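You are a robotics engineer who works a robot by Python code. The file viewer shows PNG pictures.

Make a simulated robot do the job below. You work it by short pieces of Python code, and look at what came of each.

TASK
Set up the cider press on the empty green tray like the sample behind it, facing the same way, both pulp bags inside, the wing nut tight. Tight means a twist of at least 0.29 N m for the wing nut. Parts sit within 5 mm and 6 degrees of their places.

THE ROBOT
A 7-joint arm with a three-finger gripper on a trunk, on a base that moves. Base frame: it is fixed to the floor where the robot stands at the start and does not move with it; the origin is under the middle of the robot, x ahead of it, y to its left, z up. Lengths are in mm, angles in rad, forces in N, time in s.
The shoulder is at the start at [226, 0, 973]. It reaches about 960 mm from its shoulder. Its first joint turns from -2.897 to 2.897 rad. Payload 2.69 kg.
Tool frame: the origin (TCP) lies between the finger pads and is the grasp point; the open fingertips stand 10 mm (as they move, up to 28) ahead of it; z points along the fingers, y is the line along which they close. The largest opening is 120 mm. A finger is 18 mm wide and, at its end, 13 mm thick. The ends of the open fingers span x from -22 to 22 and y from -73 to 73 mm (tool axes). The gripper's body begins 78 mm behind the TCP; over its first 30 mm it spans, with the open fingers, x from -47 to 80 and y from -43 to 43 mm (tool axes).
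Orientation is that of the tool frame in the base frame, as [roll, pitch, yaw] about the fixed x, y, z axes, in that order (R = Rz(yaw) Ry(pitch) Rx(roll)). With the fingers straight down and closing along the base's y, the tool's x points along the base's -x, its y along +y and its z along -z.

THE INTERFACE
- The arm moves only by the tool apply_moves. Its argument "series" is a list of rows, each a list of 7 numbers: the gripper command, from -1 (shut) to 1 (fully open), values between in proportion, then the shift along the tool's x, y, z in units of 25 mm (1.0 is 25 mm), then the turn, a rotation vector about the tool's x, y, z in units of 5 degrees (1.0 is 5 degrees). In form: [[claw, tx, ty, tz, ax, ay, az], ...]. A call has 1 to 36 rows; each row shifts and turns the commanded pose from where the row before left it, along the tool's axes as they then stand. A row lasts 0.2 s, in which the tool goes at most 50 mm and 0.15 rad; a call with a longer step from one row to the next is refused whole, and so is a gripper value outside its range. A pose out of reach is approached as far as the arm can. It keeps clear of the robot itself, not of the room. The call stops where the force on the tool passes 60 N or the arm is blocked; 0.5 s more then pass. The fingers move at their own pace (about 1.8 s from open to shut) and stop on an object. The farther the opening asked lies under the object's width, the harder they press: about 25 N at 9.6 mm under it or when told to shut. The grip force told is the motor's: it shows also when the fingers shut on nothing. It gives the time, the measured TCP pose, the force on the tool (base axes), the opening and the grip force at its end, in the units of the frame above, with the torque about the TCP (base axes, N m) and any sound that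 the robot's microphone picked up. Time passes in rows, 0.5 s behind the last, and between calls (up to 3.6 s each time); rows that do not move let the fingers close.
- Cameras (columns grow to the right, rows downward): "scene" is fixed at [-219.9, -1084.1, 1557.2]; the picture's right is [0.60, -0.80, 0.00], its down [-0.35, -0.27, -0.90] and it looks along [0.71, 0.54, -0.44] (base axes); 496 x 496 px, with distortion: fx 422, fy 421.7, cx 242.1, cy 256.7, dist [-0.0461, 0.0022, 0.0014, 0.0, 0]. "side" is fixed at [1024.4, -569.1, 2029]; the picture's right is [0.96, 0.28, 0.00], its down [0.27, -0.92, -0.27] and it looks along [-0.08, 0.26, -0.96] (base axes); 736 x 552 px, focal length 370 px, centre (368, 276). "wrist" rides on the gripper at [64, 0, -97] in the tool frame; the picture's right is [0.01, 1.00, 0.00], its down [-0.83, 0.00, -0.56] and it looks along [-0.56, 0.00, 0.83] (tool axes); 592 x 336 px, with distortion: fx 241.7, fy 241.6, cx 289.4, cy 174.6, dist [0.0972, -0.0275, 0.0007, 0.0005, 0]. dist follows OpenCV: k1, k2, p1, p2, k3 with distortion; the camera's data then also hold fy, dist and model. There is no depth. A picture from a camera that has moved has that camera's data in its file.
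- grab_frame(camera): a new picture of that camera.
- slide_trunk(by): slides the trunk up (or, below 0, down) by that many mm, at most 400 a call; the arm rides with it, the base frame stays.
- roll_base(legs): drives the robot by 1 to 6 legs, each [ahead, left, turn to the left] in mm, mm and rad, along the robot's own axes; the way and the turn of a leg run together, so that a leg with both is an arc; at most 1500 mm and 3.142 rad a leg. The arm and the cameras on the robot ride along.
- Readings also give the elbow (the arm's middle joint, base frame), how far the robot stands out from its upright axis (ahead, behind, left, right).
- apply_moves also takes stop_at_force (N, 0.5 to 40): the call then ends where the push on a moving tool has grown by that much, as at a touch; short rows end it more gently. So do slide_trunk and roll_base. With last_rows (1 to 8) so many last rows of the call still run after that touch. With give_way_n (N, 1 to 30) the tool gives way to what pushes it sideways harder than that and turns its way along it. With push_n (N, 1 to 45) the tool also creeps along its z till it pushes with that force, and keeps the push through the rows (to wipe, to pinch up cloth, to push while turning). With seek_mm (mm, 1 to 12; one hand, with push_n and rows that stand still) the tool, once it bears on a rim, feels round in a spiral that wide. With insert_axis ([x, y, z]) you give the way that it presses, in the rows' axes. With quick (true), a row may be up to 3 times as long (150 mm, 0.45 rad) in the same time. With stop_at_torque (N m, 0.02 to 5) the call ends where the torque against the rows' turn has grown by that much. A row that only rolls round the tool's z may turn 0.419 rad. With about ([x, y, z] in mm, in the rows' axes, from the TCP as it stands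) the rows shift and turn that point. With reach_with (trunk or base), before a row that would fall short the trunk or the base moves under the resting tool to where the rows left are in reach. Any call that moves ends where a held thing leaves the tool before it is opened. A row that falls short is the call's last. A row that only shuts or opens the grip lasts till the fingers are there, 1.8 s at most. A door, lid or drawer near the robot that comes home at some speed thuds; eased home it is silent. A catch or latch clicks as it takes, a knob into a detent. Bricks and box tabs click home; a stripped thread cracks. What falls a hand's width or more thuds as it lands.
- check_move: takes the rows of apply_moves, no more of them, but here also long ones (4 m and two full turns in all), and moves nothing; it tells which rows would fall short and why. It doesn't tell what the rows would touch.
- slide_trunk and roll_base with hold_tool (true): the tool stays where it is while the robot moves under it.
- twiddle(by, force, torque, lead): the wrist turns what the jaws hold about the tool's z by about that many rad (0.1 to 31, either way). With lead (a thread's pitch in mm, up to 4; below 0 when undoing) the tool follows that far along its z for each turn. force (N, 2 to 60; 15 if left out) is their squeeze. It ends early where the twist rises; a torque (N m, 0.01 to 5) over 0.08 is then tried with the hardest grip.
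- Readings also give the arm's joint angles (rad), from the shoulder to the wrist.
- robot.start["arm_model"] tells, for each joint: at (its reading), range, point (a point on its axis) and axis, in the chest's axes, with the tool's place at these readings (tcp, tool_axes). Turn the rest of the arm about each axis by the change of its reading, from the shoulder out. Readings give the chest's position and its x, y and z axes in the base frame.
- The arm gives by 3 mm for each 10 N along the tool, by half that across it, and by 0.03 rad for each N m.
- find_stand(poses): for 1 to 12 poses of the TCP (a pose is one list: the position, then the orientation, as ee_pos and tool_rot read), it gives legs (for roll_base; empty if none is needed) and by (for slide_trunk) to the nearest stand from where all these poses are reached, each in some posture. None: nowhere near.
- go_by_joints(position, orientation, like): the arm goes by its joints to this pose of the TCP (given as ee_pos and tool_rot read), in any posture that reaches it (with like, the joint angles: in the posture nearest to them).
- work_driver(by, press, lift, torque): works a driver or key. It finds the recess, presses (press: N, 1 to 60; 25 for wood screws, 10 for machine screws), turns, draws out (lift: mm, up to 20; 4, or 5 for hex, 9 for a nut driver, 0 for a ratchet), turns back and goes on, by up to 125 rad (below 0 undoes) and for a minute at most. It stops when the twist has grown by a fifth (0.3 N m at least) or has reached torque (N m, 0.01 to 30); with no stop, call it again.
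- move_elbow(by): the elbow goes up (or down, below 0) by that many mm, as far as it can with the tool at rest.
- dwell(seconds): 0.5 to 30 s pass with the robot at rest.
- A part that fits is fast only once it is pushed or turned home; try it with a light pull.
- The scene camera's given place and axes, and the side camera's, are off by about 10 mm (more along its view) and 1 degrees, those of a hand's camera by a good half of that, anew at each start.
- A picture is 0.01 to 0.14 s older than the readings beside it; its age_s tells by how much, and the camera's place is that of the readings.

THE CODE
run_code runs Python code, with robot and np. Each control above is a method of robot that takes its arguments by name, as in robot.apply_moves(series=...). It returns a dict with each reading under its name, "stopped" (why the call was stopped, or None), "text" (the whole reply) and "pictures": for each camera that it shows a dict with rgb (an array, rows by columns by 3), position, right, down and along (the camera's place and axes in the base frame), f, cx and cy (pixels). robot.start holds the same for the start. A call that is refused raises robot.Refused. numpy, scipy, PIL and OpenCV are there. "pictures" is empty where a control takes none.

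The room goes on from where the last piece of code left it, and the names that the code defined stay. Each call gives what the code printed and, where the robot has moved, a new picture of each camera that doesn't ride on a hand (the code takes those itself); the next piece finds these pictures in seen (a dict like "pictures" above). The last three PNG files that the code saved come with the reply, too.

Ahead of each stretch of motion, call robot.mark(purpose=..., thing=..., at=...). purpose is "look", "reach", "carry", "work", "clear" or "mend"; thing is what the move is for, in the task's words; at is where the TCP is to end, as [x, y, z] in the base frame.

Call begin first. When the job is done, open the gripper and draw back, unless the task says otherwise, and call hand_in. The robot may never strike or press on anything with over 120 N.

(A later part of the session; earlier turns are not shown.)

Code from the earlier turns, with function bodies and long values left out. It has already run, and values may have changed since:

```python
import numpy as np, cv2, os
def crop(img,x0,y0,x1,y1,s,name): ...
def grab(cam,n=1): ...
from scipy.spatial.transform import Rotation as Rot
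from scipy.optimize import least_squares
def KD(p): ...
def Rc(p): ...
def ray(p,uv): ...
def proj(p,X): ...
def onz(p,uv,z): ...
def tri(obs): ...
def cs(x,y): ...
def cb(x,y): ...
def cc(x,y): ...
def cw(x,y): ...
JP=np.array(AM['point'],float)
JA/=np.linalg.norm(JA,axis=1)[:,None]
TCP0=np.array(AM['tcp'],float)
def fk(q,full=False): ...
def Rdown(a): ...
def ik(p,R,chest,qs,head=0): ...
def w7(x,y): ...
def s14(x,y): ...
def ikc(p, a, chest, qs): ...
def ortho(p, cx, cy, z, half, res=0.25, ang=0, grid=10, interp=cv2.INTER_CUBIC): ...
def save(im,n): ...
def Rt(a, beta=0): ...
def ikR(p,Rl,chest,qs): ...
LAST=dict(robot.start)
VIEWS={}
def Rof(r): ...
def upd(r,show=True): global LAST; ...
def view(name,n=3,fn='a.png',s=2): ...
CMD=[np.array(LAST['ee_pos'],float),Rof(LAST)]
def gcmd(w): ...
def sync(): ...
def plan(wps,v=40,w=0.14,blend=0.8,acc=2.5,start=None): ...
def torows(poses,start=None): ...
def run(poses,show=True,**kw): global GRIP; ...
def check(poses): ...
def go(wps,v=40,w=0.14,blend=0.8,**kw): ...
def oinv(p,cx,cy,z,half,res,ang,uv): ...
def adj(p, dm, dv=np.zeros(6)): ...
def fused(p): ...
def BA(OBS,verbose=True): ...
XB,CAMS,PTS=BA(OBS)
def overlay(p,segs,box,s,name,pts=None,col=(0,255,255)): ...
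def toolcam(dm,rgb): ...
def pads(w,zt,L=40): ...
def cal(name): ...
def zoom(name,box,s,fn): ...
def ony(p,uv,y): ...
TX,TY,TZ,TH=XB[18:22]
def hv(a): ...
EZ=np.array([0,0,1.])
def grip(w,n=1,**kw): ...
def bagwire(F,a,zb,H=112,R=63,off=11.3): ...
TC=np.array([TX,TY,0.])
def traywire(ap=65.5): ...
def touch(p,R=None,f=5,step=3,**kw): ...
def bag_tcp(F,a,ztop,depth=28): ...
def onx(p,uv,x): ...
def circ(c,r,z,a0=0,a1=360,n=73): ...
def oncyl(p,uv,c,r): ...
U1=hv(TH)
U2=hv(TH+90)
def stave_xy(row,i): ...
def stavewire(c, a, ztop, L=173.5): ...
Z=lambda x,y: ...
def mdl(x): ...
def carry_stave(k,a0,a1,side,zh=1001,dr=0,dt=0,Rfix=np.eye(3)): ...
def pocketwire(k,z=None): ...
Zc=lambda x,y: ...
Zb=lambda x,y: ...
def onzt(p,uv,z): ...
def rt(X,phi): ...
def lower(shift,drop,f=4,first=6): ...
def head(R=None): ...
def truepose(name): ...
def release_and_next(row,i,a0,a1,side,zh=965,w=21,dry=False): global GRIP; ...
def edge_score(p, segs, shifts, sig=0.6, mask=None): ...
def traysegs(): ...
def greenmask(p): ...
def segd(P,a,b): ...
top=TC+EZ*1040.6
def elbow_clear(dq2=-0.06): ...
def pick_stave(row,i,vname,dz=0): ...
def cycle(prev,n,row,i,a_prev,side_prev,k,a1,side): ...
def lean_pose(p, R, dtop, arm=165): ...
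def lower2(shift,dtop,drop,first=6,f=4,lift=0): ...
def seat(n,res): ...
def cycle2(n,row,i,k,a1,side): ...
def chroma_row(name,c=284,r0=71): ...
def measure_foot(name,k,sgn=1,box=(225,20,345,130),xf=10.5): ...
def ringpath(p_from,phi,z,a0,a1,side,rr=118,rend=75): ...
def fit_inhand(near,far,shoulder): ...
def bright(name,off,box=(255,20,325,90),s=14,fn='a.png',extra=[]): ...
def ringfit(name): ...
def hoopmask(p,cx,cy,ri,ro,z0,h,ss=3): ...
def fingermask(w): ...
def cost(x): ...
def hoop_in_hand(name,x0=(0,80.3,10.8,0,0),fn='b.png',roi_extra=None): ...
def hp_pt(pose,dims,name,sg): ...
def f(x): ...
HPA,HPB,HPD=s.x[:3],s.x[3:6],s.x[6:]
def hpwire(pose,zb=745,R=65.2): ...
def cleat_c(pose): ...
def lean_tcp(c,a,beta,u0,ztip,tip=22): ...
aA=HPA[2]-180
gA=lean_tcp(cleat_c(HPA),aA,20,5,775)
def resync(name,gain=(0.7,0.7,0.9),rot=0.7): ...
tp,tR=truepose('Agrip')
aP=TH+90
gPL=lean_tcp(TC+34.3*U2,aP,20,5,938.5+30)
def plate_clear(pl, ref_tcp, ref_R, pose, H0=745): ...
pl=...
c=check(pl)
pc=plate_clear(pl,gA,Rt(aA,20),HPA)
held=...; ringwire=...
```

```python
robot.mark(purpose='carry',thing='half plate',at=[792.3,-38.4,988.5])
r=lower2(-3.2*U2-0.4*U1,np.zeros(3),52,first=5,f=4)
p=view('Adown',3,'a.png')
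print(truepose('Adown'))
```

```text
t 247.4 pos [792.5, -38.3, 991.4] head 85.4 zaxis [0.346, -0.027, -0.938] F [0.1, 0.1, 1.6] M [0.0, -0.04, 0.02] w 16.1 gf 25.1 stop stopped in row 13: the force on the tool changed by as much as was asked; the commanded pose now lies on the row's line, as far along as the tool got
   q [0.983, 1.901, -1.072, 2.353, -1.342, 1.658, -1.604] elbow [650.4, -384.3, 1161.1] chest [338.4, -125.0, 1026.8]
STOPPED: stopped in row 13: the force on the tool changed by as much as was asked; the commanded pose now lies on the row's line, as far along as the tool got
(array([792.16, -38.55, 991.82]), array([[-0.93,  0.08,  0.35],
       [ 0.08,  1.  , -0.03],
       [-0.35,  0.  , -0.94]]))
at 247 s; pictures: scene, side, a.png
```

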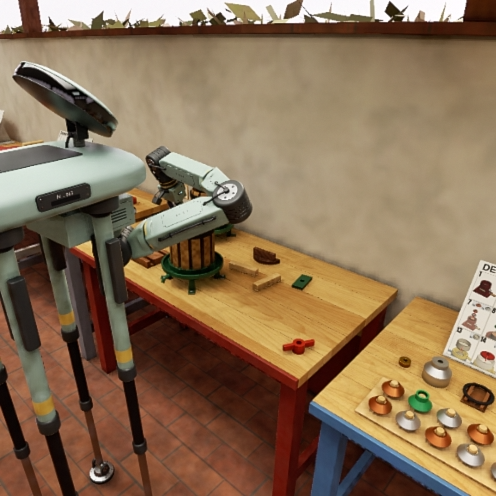

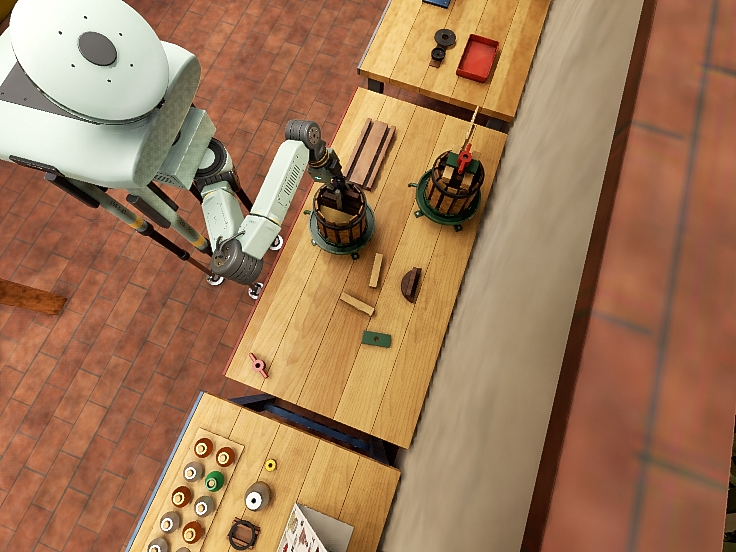

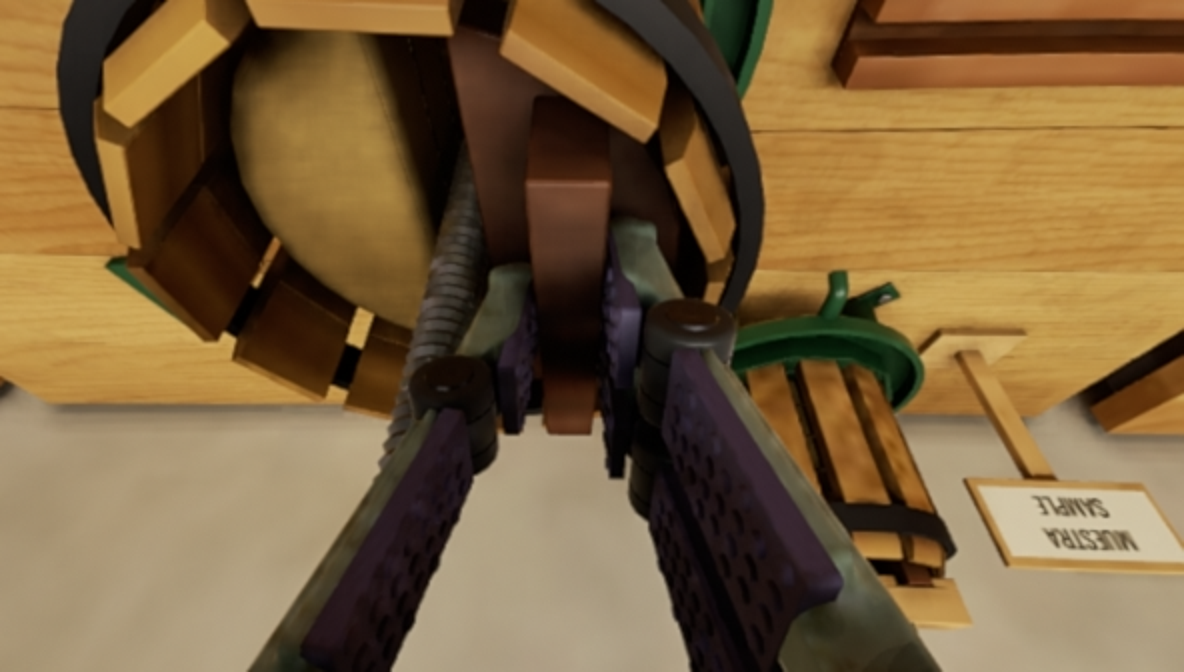

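```python
print(JP,JA,TCP0)
aB=HPB[2]; gB=lean_tcp(cleat_c(HPB),aB,25,13,775); RB=Rt(aB,25); print(gB)
```

```text
[[100.    0.  100. ]
 [100.    0.    0. ]
 [192.9 -15.2  53. ]
 [405.1 -19.8 193.3]
 [409.9  80.4 259.9]
 [356.8 296.9 361.3]
 [356.8 296.9 291.3]] [[ 0.    0.   -1.  ]
 [-0.16 -0.99  0.  ]
 [ 0.86 -0.14  0.49]
 [-0.5  -0.46  0.73]
 [-0.22  0.88  0.41]
 [-0.97 -0.24  0.  ]
 [-0.    0.   -1.  ]] [356.8 297.  125.9]
[1092.96 -184.09  794.94]
at 247 s; pictures: none, as the robot has not moved
```

```python
def arm_clear(pl,pt=None,every=2):
    pt=top if pt is None else pt
    q=np.array(LAST['joint angles']); ch=np.array(LAST['chest position']); out=[]
    for p_,R_,g_ in pl[::every]+[pl[-1]]:
        q,e=ikR(p_,R_,ch,q); pts=fk(q,True)[2]+ch
        out.append((int(min(segd(pt,pts[1],pts[3]),segd(pt,pts[3],pts[5]))),np.round(pts[3]).astype(int).tolist(),np.round(pts[5]).astype(int).tolist(),round(e,1)))
    return out,q
p0=CMD[0].copy(); R0=CMD[1].copy()
preB=gB-RB[:,2]*60
wps=[(p0-R0[:,2]*45,R0,None,25),(p0-R0[:,2]*80+8*U2,R0,None,35),(np.array([900,-60,1060.]),Rt(60,22),40),(np.array([1040,-125,960.]),Rt(15,25),44),(preB,RB,44,30)]
pl=plan(wps)
o,q=arm_clear(pl)
for x in o: print(x)
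print(q); print(check(pl)); print(len(pl))
```

```text
(195, [656, -384, 1155], [709, -32, 1217], np.float64(0.0))
(229, [651, -379, 1172], [696, -29, 1253], np.float64(0.0))
(244, [656, -364, 1189], [716, -20, 1285], np.float64(0.0))
(219, [675, -346, 1188], [795, -17, 1280], np.float64(0.0))
(195, [695, -327, 1182], [864, -16, 1254], np.float64(0.0))
(174, [716, -307, 1172], [929, -18, 1217], np.float64(0.0))
(164, [739, -277, 1159], [998, -26, 1180], np.float64(0.0))
(151, [756, -259, 1136], [1044, -39, 1132], np.float64(0.0))
(140, [771, -241, 1108], [1080, -53, 1083], np.float64(0.0))
(134, [777, -231, 1095], [1094, -59, 1063], np.float64(0.0))
(134, [777, -231, 1095], [1094, -59, 1063], np.float64(0.0))
[ 0.4   1.79 -1.85  1.04 -1.6   1.7  -0.97]
every row is in reach
19
at 247 s; pictures: scene, side
```

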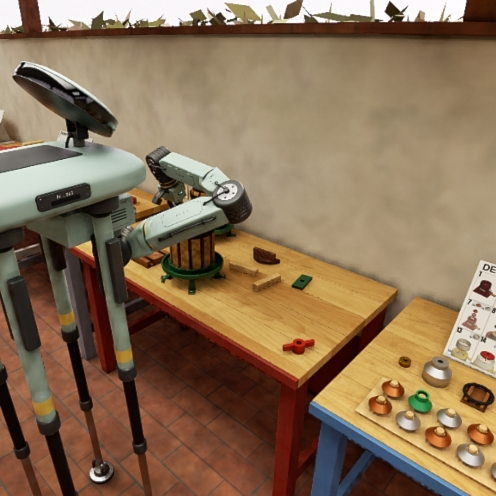

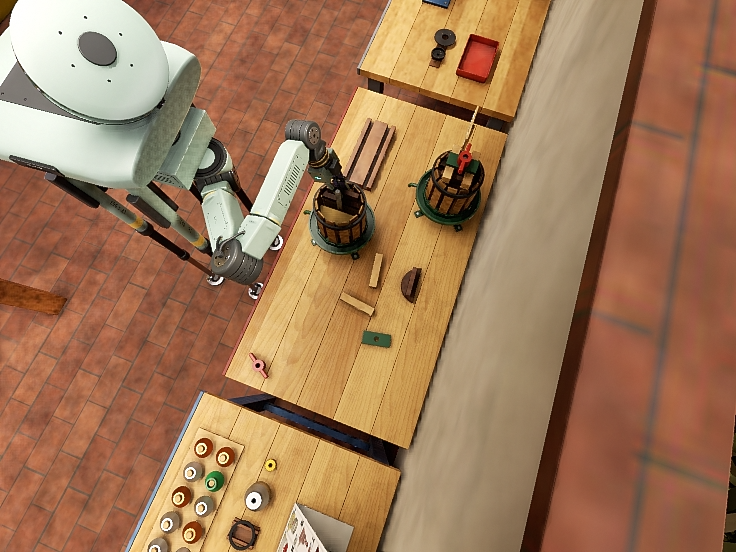

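```python
p0=CMD[0].copy(); R0=CMD[1].copy()
pc_=p0-R0[:,2]*80+8*U2
robot.mark(purpose='clear',thing='half plate',at=pc_.tolist())
ps=[(p0,R0,gcmd(21.5))]; GRIP=gcmd(21.5)
ps+=plan([(p0-R0[:,2]*35,R0,None,20),(pc_,R0,None,35)])
run(ps)
view('Arel',3,'b.png')
robot.mark(purpose='reach',thing='half plate',at=gB.tolist())
pl=plan([(np.array([890,-50,1068.]),Rt(62,22),30),(np.array([1040,-120,965.]),Rt(15,25),44),(preB,RB,44,30)])
run(pl,stop_at_force=None) if False else run(pl)
view('Bpre',3,'a.png'); print(elbow_clear(0))
```

```text
t 249.4 pos [765.4, -29.2, 1067.8] head 85.4 zaxis [0.34, -0.033, -0.94] F [-0.5, 1.4, 0.4] M [-0.02, 0.01, 0.0] w 21.6 gf 0.0 stop None
   q [0.962, 2.0, -0.883, 2.248, -1.152, 1.768, -1.604] elbow [646.2, -371.1, 1195.2] chest [338.4, -125.0, 1026.8]
   err [-0.11 -1.01  1.36] rot err deg [-0.42  0.32  0.01]
   NOTE ["joints allow a turn about the tool's z of: [4.712, -1.396]"]
t 253.1 pos [1091.5, -161.1, 849.1] head -0.8 zaxis [-0.009, -0.427, -0.904] F [0.5, 0.0, -1.5] M [0.02, -0.02, 0.02] w 43.6 gf 0.0 stop None
   q [0.419, 1.758, -1.794, 1.049, -1.656, 1.731, -0.97] elbow [777.4, -234.9, 1088.4] chest [338.1, -124.7, 1026.8]
   err [-1.68 -2.36 -0.22] rot err deg [-0.27  0.19 -0.27]
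   NOTE ["joints allow a turn about the tool's z of: [4.014, -1.92]"]
137.19017324044077
at 253 s; pictures: scene, side, b.png, a.png
```

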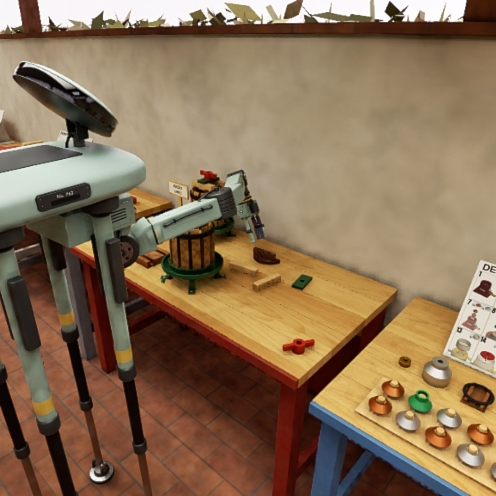

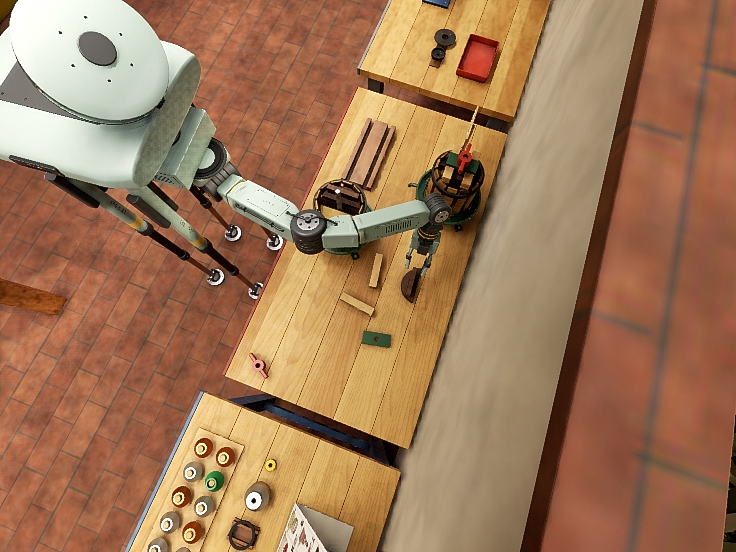

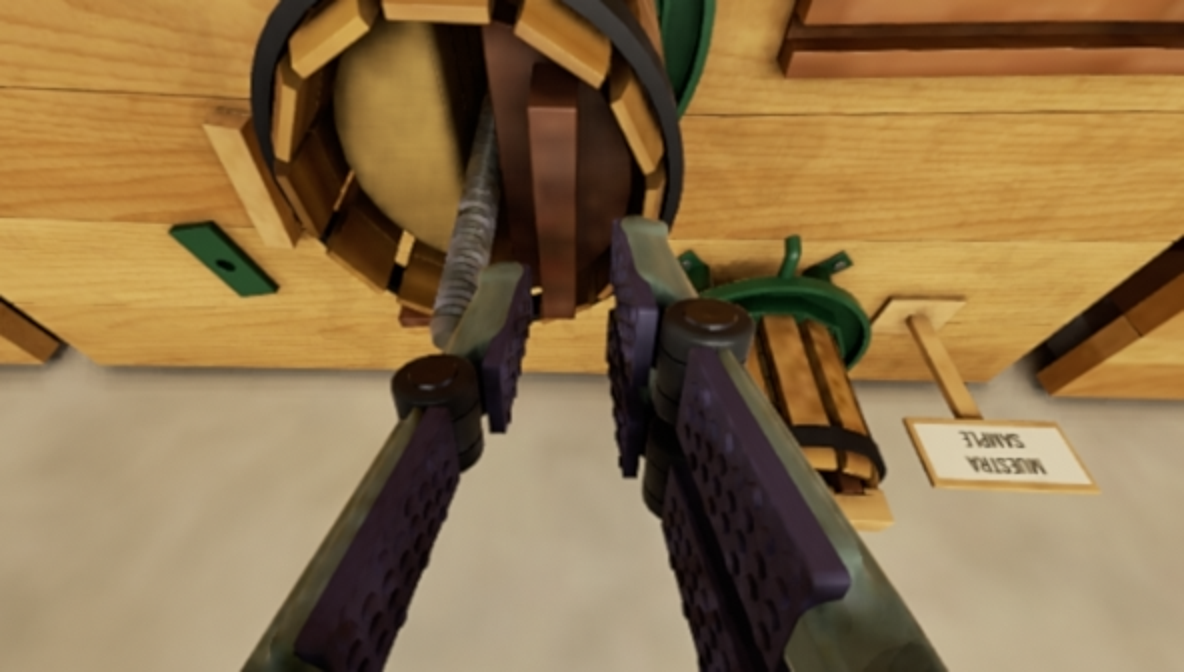

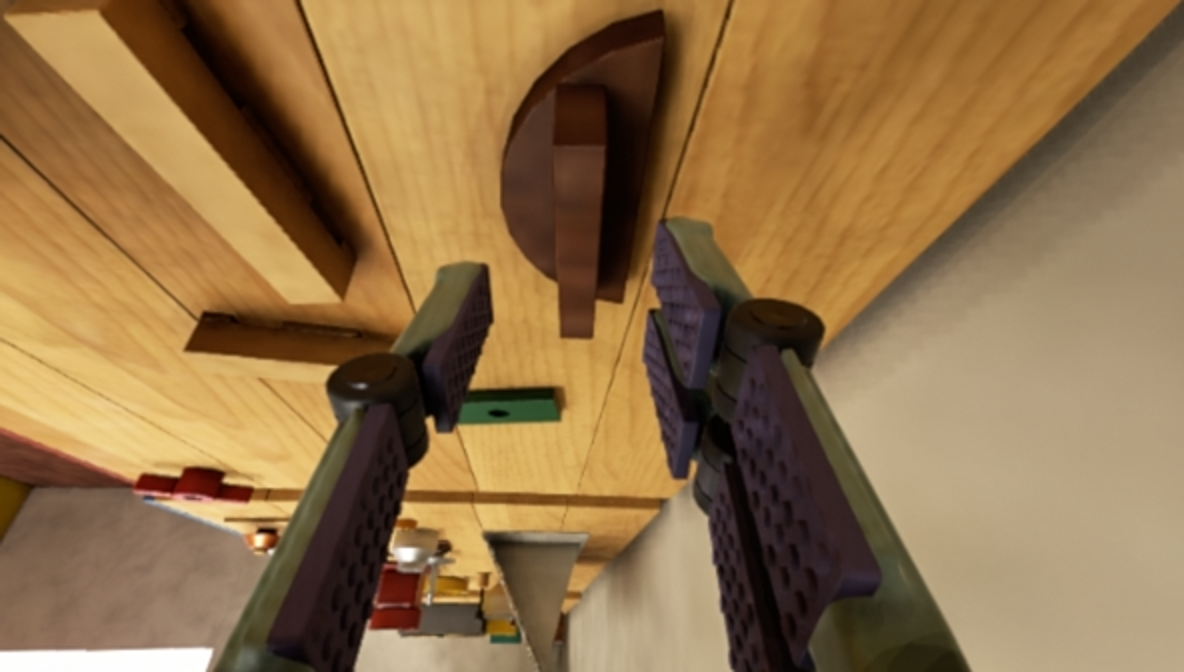

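```python
print(HPD)
FA=TC+10.6*U2
overlay(cal('Arel'),hpwire((FA[0],FA[1],TH-90),zb=941,R=65.6),(200,0,360,180),6,'b.png')
overlay(cal('Bpre'),hpwire(HPB,R=65.6),(210,0,370,180),6,'a.png')
```

```text
[64.67 14.99 16.25 31.07 51.36 44.04]
at 253 s; pictures: b.png, a.png
```

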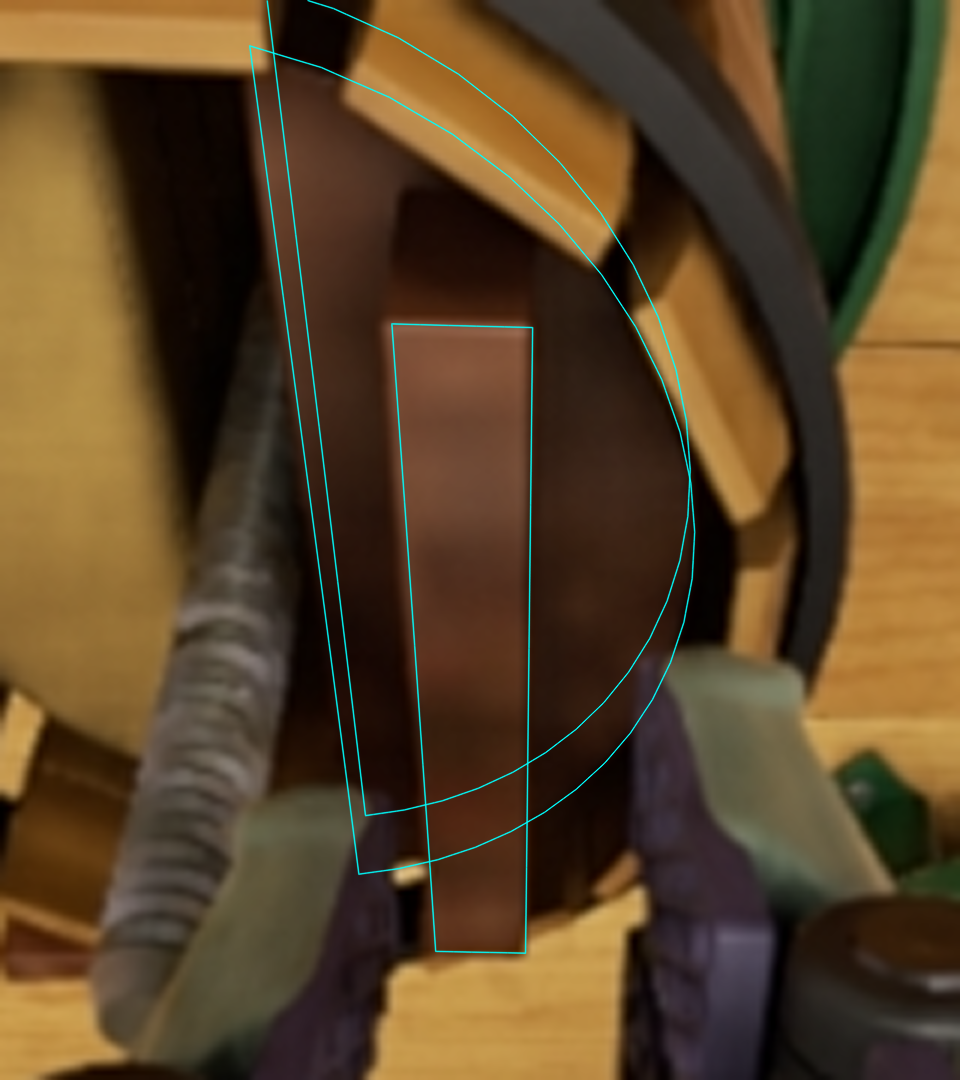

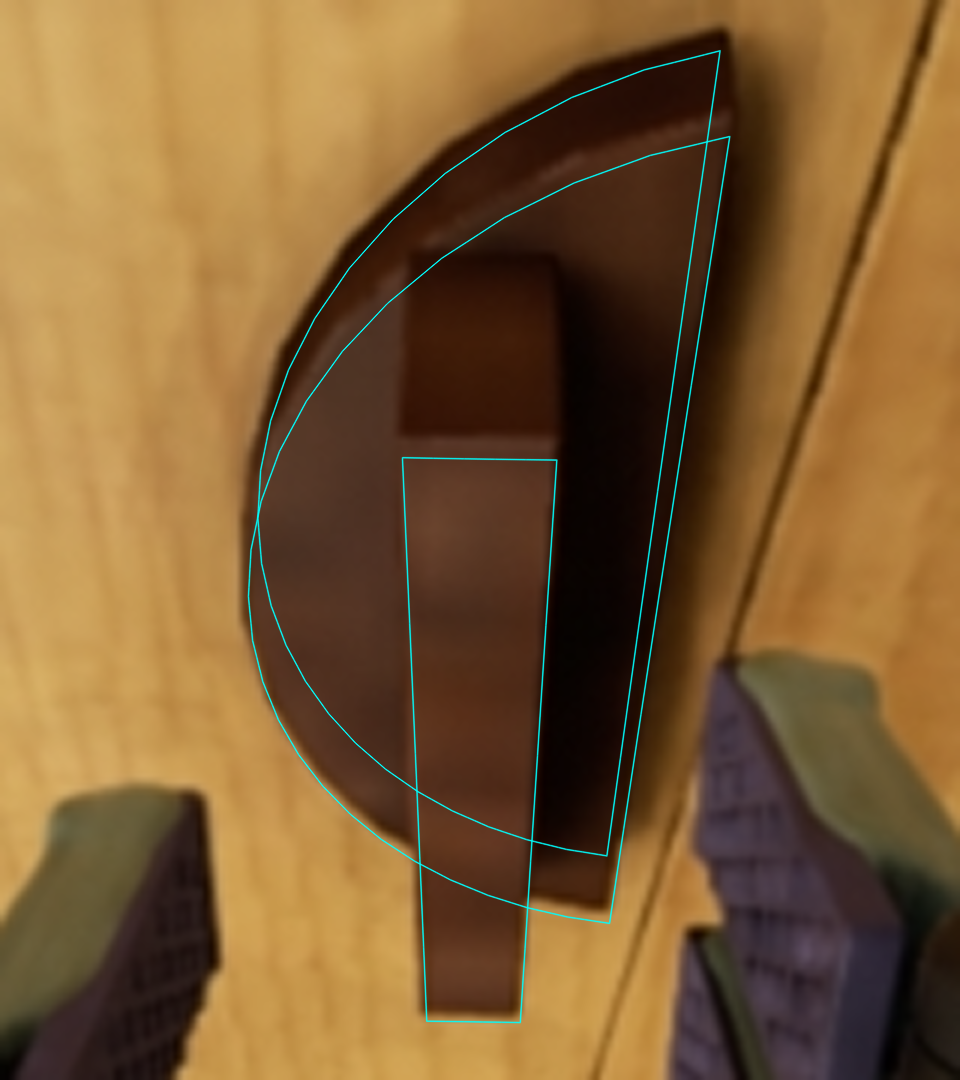

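```python
z=lambda x,y:[210+(x+.5)/6-.5,0+(y+.5)/6-.5]
obs=np.array([z(400,437),z(559,438),z(423,1015),z(520,1016),z(727,28),z(738,110),z(609,909)])
pB=cal('Bpre')
def mdl(x):
    F=np.array([x[0],x[1],745+x[3]]); n=hv(x[2]); s_=hv(x[2]+90); c,tb,v1,v2,l,H=HPD; l=x[4]; c=x[5]
    return np.array([F-31.7*n+l*s_+H*EZ,F-15.7*n+l*s_+H*EZ,F-31.7*n-l*s_+H*EZ,F-15.7*n-l*s_+H*EZ,F+c*s_,F+c*s_+tb*EZ,F-c*s_+tb*EZ])
for free in ([0,1,2],[0,1,2,3],[0,1,2,4,5]):
    x0=np.array([*HPB,0,51.36,64.67])
    def f(y):
        x=x0.copy(); x[free]=y; return (proj(pB,mdl(x))-obs).ravel()
    s=least_squares(f,x0[free]); print(free,s.x,np.round(s.fun,1))
```

```text
[0, 1, 2] [1116.5  -204.45   -0.72] [-0.6 -0.2  1.1  0.2 -0.4 -0.3  0.4 -0.2 -0.2 -0.4 -0.4  0.2 -0.   1.1]
[0, 1, 2, 3] [1116.52 -204.61   -0.72   -0.25] [-0.5 -0.2  1.1  0.2 -0.3 -0.5  0.4 -0.4 -0.3 -0.3 -0.4  0.3 -0.   1. ]
[0, 1, 2, 4, 5] [1116.51 -204.28   -0.71   51.28   64.42] [-0.6 -0.3  1.1  0.1 -0.4 -0.5  0.5 -0.4 -0.2 -0.2 -0.4  0.4  0.   0.9]
at 253 s; pictures: none, as the robot has not moved
```

```python
HPB=(1116.5,-204.45,-0.72); aB=HPB[2]; gB=lean_tcp(cleat_c(HPB),aB,25,13,775); RB=Rt(aB,25)
robot.mark(purpose='reach',thing='half plate',at=gB.tolist())
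tp,tR=truepose('Bpre'); e=(tp-CMD[0])*0.6; print(e)
pl=plan([(gB-e-RB[:,2]*25,RB,34,25),(gB-e,RB,28,14)])
pl.append((pl[-1][0],pl[-1][1],-1.0))
run(pl)
view('Bgrip',3,'a.png'); print(truepose('Bgrip')[0]-gB, elbow_clear(0))
overlay(cal('Bgrip'),hpwire(HPB,R=65.6),(190,0,390,240),4,'b.png')
```

```text
[-1.12 -1.33 -0.47]
t 255.4 pos [1095.3, -181.4, 795.6] head -0.7 zaxis [-0.009, -0.427, -0.904] F [-0.3, -0.2, 0.0] M [0.01, 0.0, 0.02] w 16.1 gf 24.9 stop None
   q [0.442, 1.688, -1.838, 1.044, -1.696, 1.656, -0.972] elbow [780.1, -244.3, 1060.9] chest [338.1, -124.8, 1026.8]
   err [ 1.1  -0.87  0.19] rot err deg [-0.26  0.24  0.05]
   NOTE ["joints allow a turn about the tool's z of: [4.014, -1.92]"]
[1.32 0.49 0.87] 143.6105704664901
at 255 s; pictures: scene, side, a.png, b.png
```

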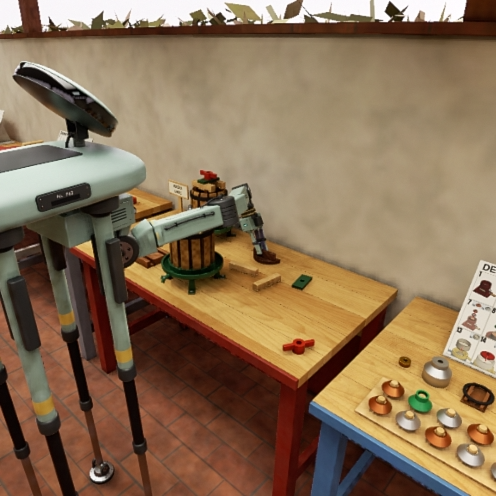

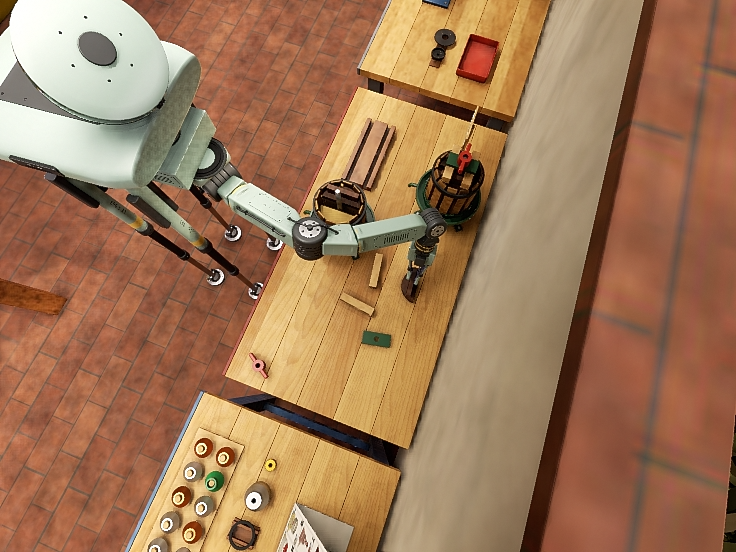

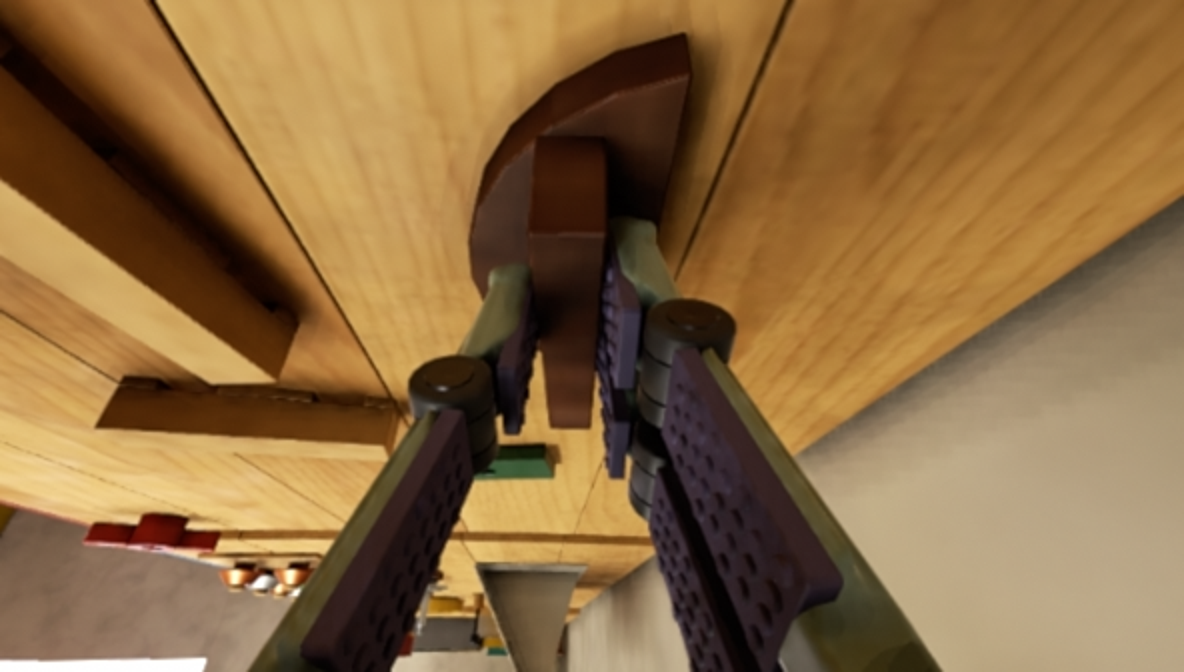

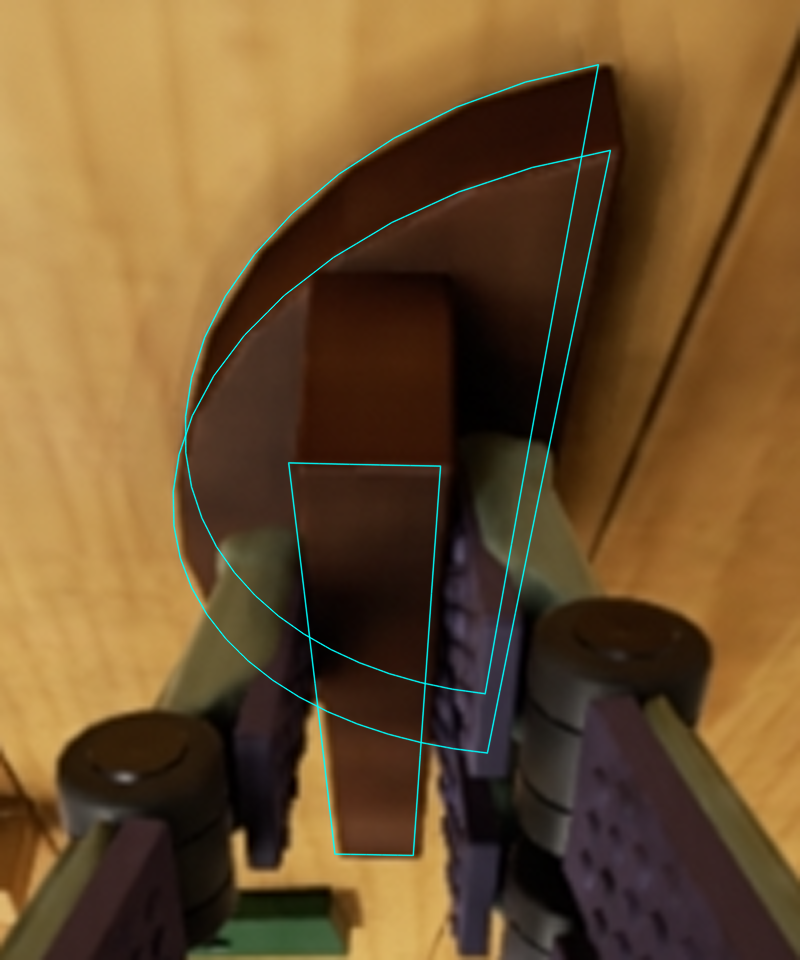

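```python
HPB=(1117.4,-204.5,-0.72)
tp,tR=truepose('Bgrip')
# target: rigid move of the plate from HPB to its place
Rz=Rot.from_euler('z',np.radians(TH+90-HPB[2])).as_matrix()
FB=TC-10.6*U2; FB=np.array([FB[0],FB[1],941.])
gPR=FB+Rz@(tp-np.array([HPB[0],HPB[1],745.])); RPR=Rz@tR
print(gPR,rt(gPR,TH),Rot.from_matrix(RPR@Rt(TH+90,25).T).as_rotvec(degrees=True))
RPR=Rt(TH+90,25)
hov=gPR+46*EZ
pl=plan([(CMD[0]+[0,0,35],RB,None,25),(np.array([1010,-190,960.]),Rt(28,25),None),(np.array([890,-175,1048.]),Rt(68,25),None),(hov-25*U2+4*EZ+8*U1,RPR,None,30),(hov-0.5*U2,RPR,None,14)])
print(plate_clear(pl,tp,tR,HPB)); print(check(pl),len(pl)); print([x[0] for x in arm_clear(pl)[0]])
```

```text
[ 776.4  -105.5   991.81] [-22.84 -33.89 991.81] [-0.3  -0.27  0.02]
[(748, 285), (763, 285), (789, 278), (820, 262), (853, 243), (885, 224), (912, 203), (931, 178), (948, 153), (965, 127), (982, 102), (993, 80), (994, 58), (993, 45), (991, 41), (990, 32), (988, 20), (986, 13), (986, 11)]
every row is in reach 19
[141, 149, 166, 179, 188, 214, 230, 241, 247, 245, 245]
at 255 s; pictures: scene, side
```

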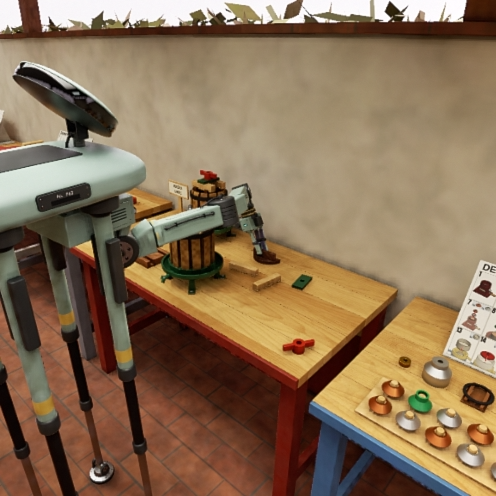

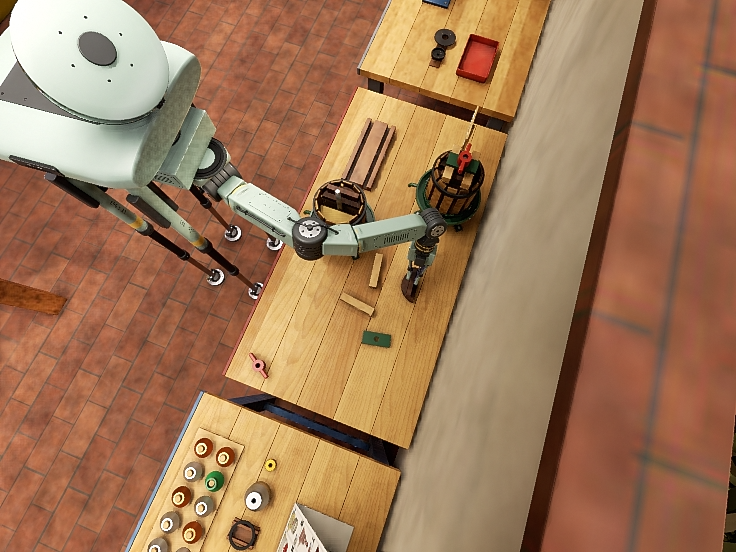

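```python
robot.mark(purpose='carry',thing='half plate',at=gPR.tolist())
pl=plan([(CMD[0]+[0,0,35],RB,None,25),(np.array([1010,-190,965.]),Rt(28,25),None),(np.array([890,-175,1052.]),Rt(68,25),None),(hov-25*U2+4*EZ+8*U1,RPR,None,30),(hov-1.0*U2,RPR,None,14)])
run(pl)
view('Bhov',3,'a.png')
Wh=held('Bhov','Bgrip',hpwire(HPB,R=65.6))
c=np.mean(Wh[2][:4],0); print(rt(c,TH), 'corners',[rt(x,TH) for x in (Wh[0][0],Wh[0][12],Wh[0][24])])
overlay(cal('Bhov'),Wh+ringwire(),(150,0,450,240),4,'b.png')
```

```text
t 259.7 pos [776.0, -105.4, 1037.0] head 85.1 zaxis [0.419, -0.039, -0.907] F [-0.9, 0.6, -1.9] M [0.04, -0.04, 0.0] w 16.1 gf 24.9 stop None
   q [1.255, 1.904, -0.876, 2.396, -1.26, 1.667, -1.778] elbow [570.6, -432.0, 1165.3] chest [338.1, -124.7, 1026.3]
   err [-0.31  1.1  -0.81] rot err deg [-0.17  0.15 -0.21]
   NOTE ["joints allow a turn about the tool's z of: [0.873, -1.222]"]
[  -0.88  -34.72 1030.07] corners [array([-65.77, -10.73, 986.54]), array([ -1.35, -65.6 , 986.  ]), array([ 63.56, -11.31, 985.57])]
at 260 s; pictures: scene, side, a.png, b.png
```

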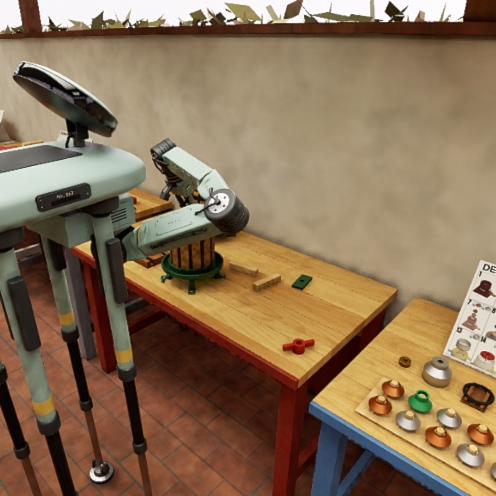

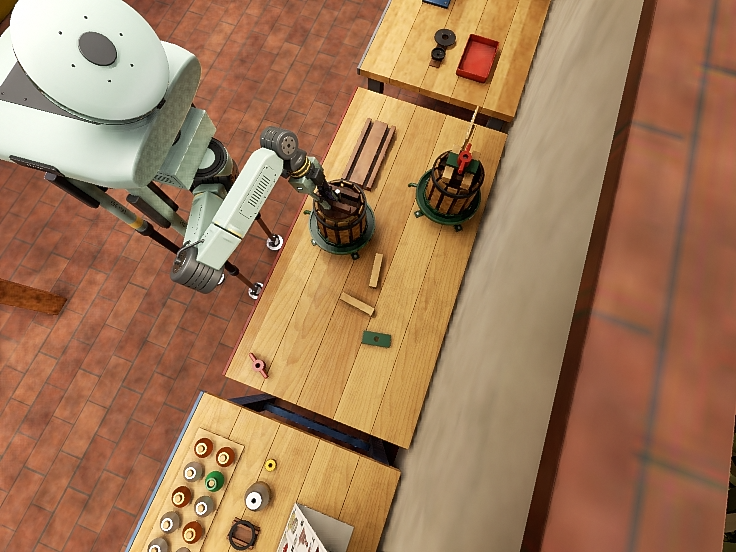

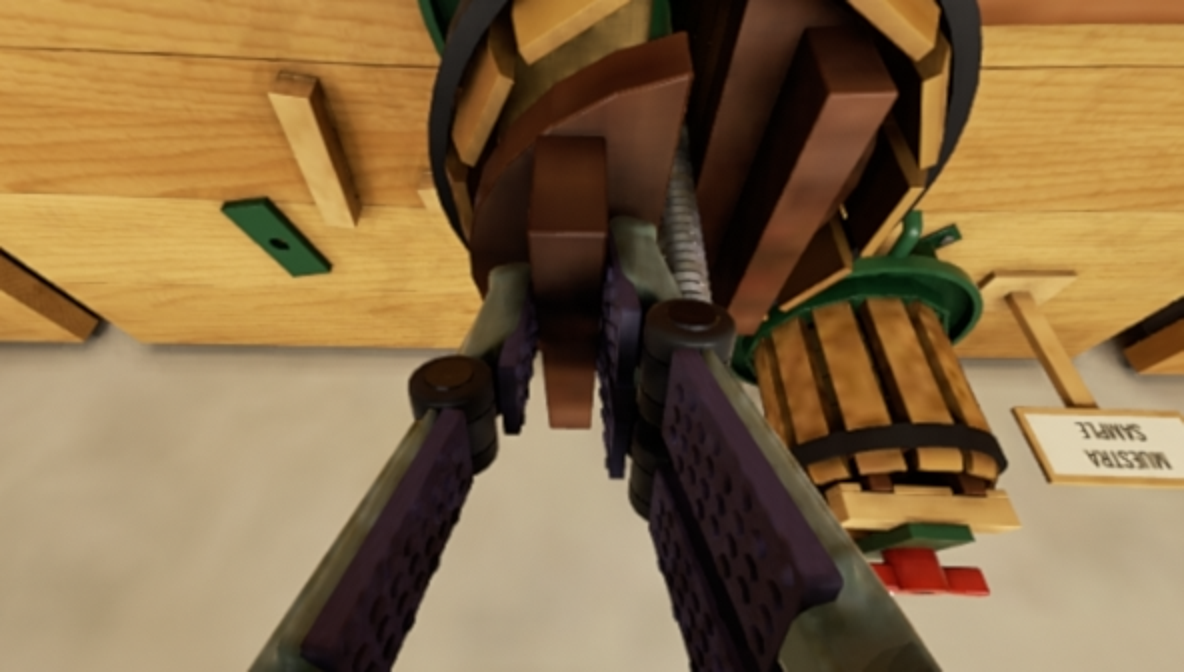

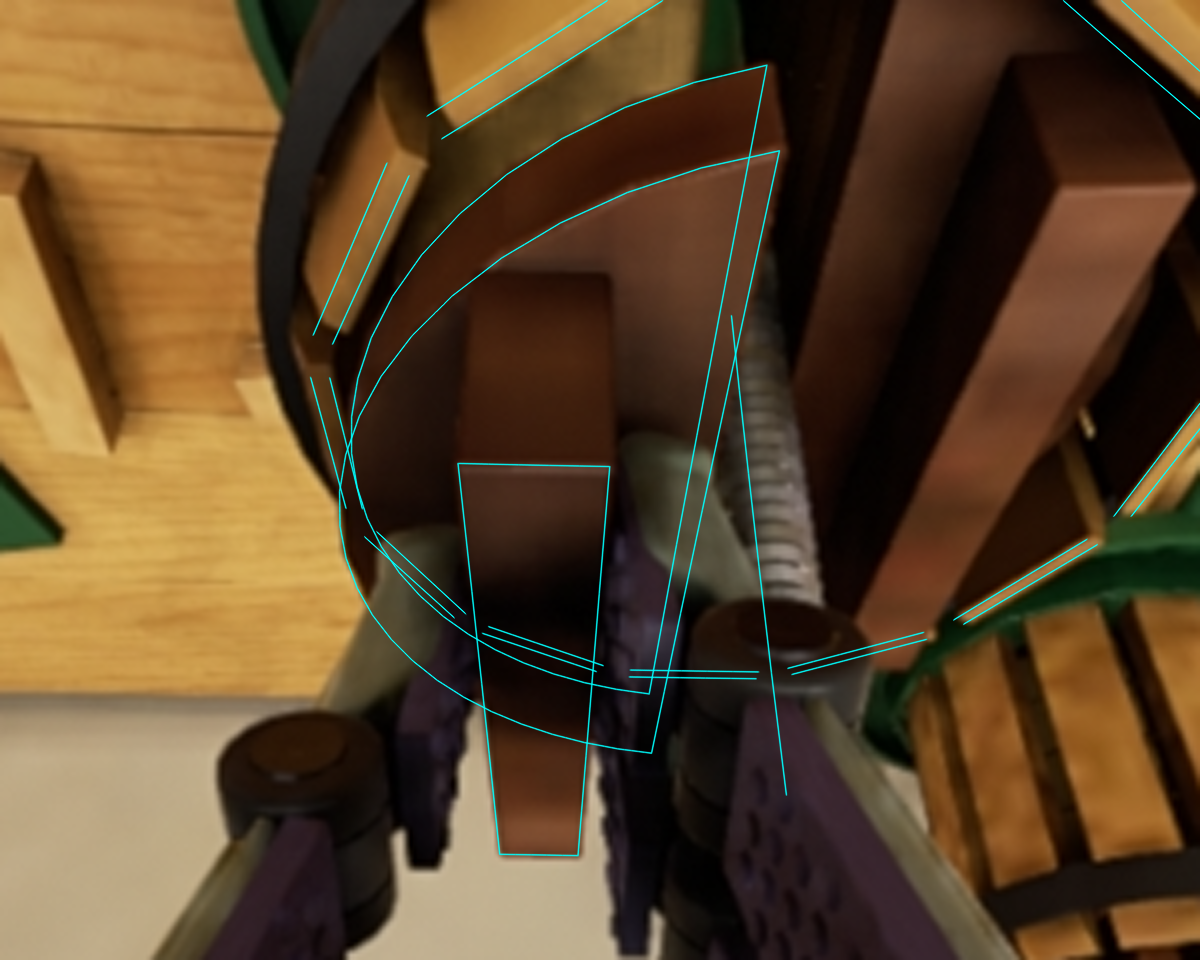

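```python
r=lower2(1.0*U2+0.2*U1,np.zeros(3),50,first=5,f=4)
view('Bdown',3,'a.png')
Wh=held('Bdown','Bgrip',hpwire(HPB,R=65.6))
c=np.mean(Wh[2][:4],0); print(rt(c,TH), 'corners',[rt(x,TH) for x in (Wh[0][0],Wh[0][12],Wh[0][24])])
```

```text
t 262.8 pos [777.5, -104.7, 993.4] head 85.0 zaxis [0.423, -0.041, -0.905] F [-0.3, 0.4, 1.2] M [0.01, -0.07, -0.02] w 16.1 gf 25.3 stop stopped in row 12: the force on the tool changed by as much as was asked; the commanded pose now lies on the row's line, as far along as the tool got
   q [1.257, 1.864, -0.981, 2.482, -1.361, 1.607, -1.731] elbow [574.4, -435.4, 1149.9] chest [338.0, -124.7, 1026.3]
STOPPED: stopped in row 12: the force on the tool changed by as much as was asked; the commanded pose now lies on the row's line, as far along as the tool got
[  0.9  -33.4  986.51] corners [array([-63.82,  -9.42, 942.72]), array([  0.61, -64.28, 942.44]), array([ 65.51,  -9.98, 942.26])]
at 263 s; pictures: scene, side, a.png
```

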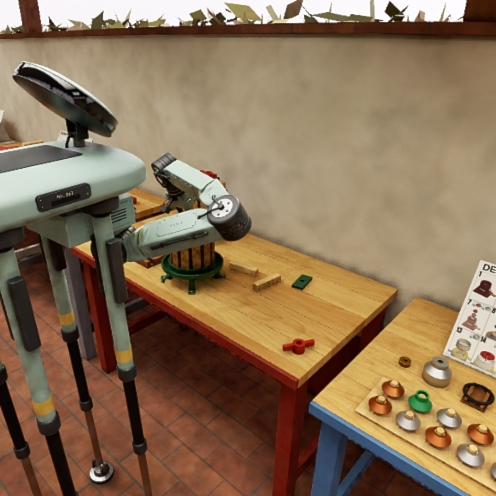

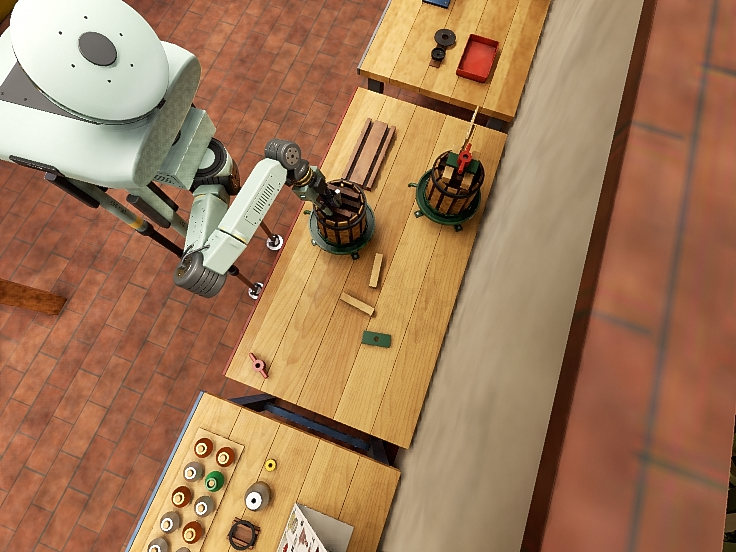

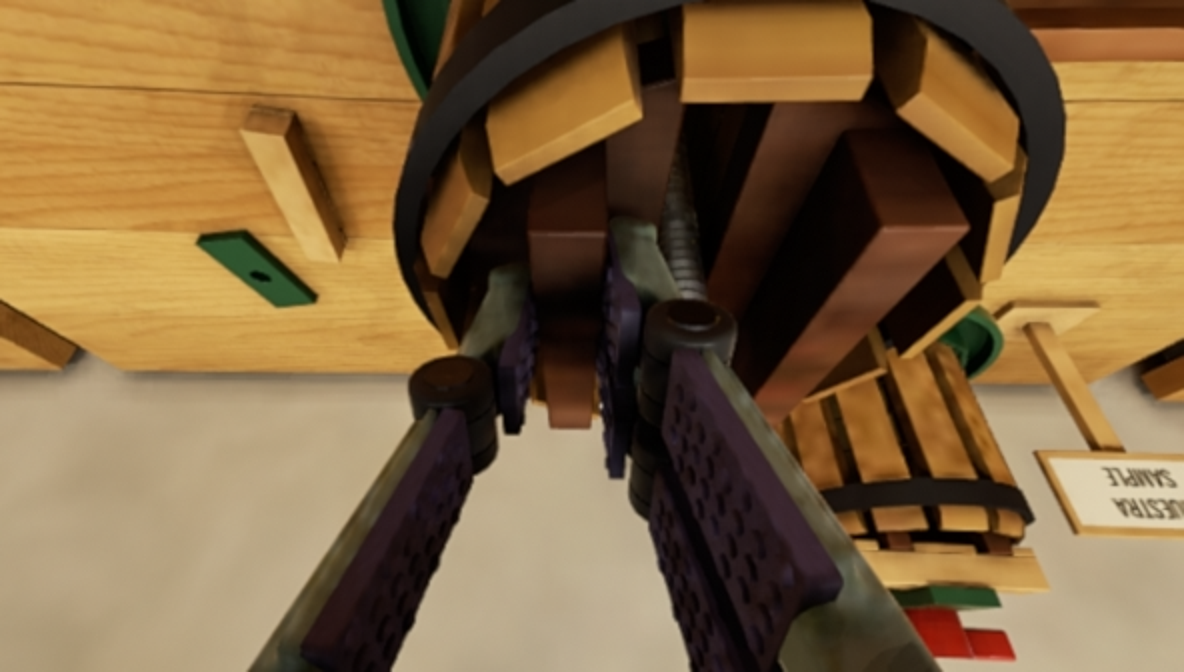

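```python
def vis(X,margin=15):
    out=[]
    for nm,v in VIEWS.items():
        if nm in('side','scene') or 'ee' not in v: continue
        try: p=cal(nm)
        except Exception as e: continue
        d=np.array(X)-np.array(p['position']); dep=d@np.array(p['along'])
        if dep<20 or np.linalg.norm(d)/dep>1.9: continue
        u=proj(p,np.array([X],float))[0]
        if margin<u[0]<592-margin and margin<u[1]<336-margin: out.append((round(dep),nm,np.round(u).astype(int).tolist(),np.round(p['position']).astype(int).tolist()))
    return sorted(out)
for x in vis([1139,138.5,1010.])[:25]: print(x)
def tiles(names,X,half=45,s=4,fn='a.png',segs=None,cols=3):
    ims=[]
    for nm in names:
        p=CAMS[nm] if nm in CAMS and nm in('side','scene') else cal(nm); u=proj(p,np.array([X],float))[0]
        H,W_=p['rgb'].shape[:2]; x0=int(np.clip(u[0]-half,0,W_-2*half)); y0=int(np.clip(u[1]-half,0,H-2*half))
        im=overlay(p,segs or [],(x0,y0,x0+2*half,y0+2*half),s,'/tmp/t.jpg')
        cv2.putText(im,'%s %d %d'%(nm,x0,y0),(4,14),0,0.5,(255,255,255),1); ims.append(im)
    while len(ims)%cols: ims.append(ims[0]*0)
    save(np.vstack([np.hstack(ims[i:i+cols]) for i in range(0,len(ims),cols)]),fn)
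```

```text
(286, 'w5', [168, 301], [1022, -186, 1060])
(377, 'Adown', [422, 314], [700, -29, 1062])
(400, 'Bdown', [459, 295], [680, -94, 1055])
(401, 'Ahov', [410, 282], [701, -25, 1106])
(401, 'Ahov2', [410, 282], [701, -25, 1106])
(424, 'Bhov', [449, 267], [678, -95, 1099])
(442, 'Arel', [397, 267], [673, -20, 1138])
at 263 s; pictures: none, as the robot has not moved
```

```python
X=[1139,138.5,1015.]
CAMS['side_old']=CAMS['side']
tiles(['w5','Bhov','Ahov','Adown'],X,half=60,s=5,fn='a.png',cols=2)
# averaged side view
sd=adj(grab('side',8),XB[6:12]); CAMS['side']=sd
tiles(['side'],X,half=45,s=11,fn='b.png',cols=1)
```

```text
at 263 s; pictures: a.png, b.png
```

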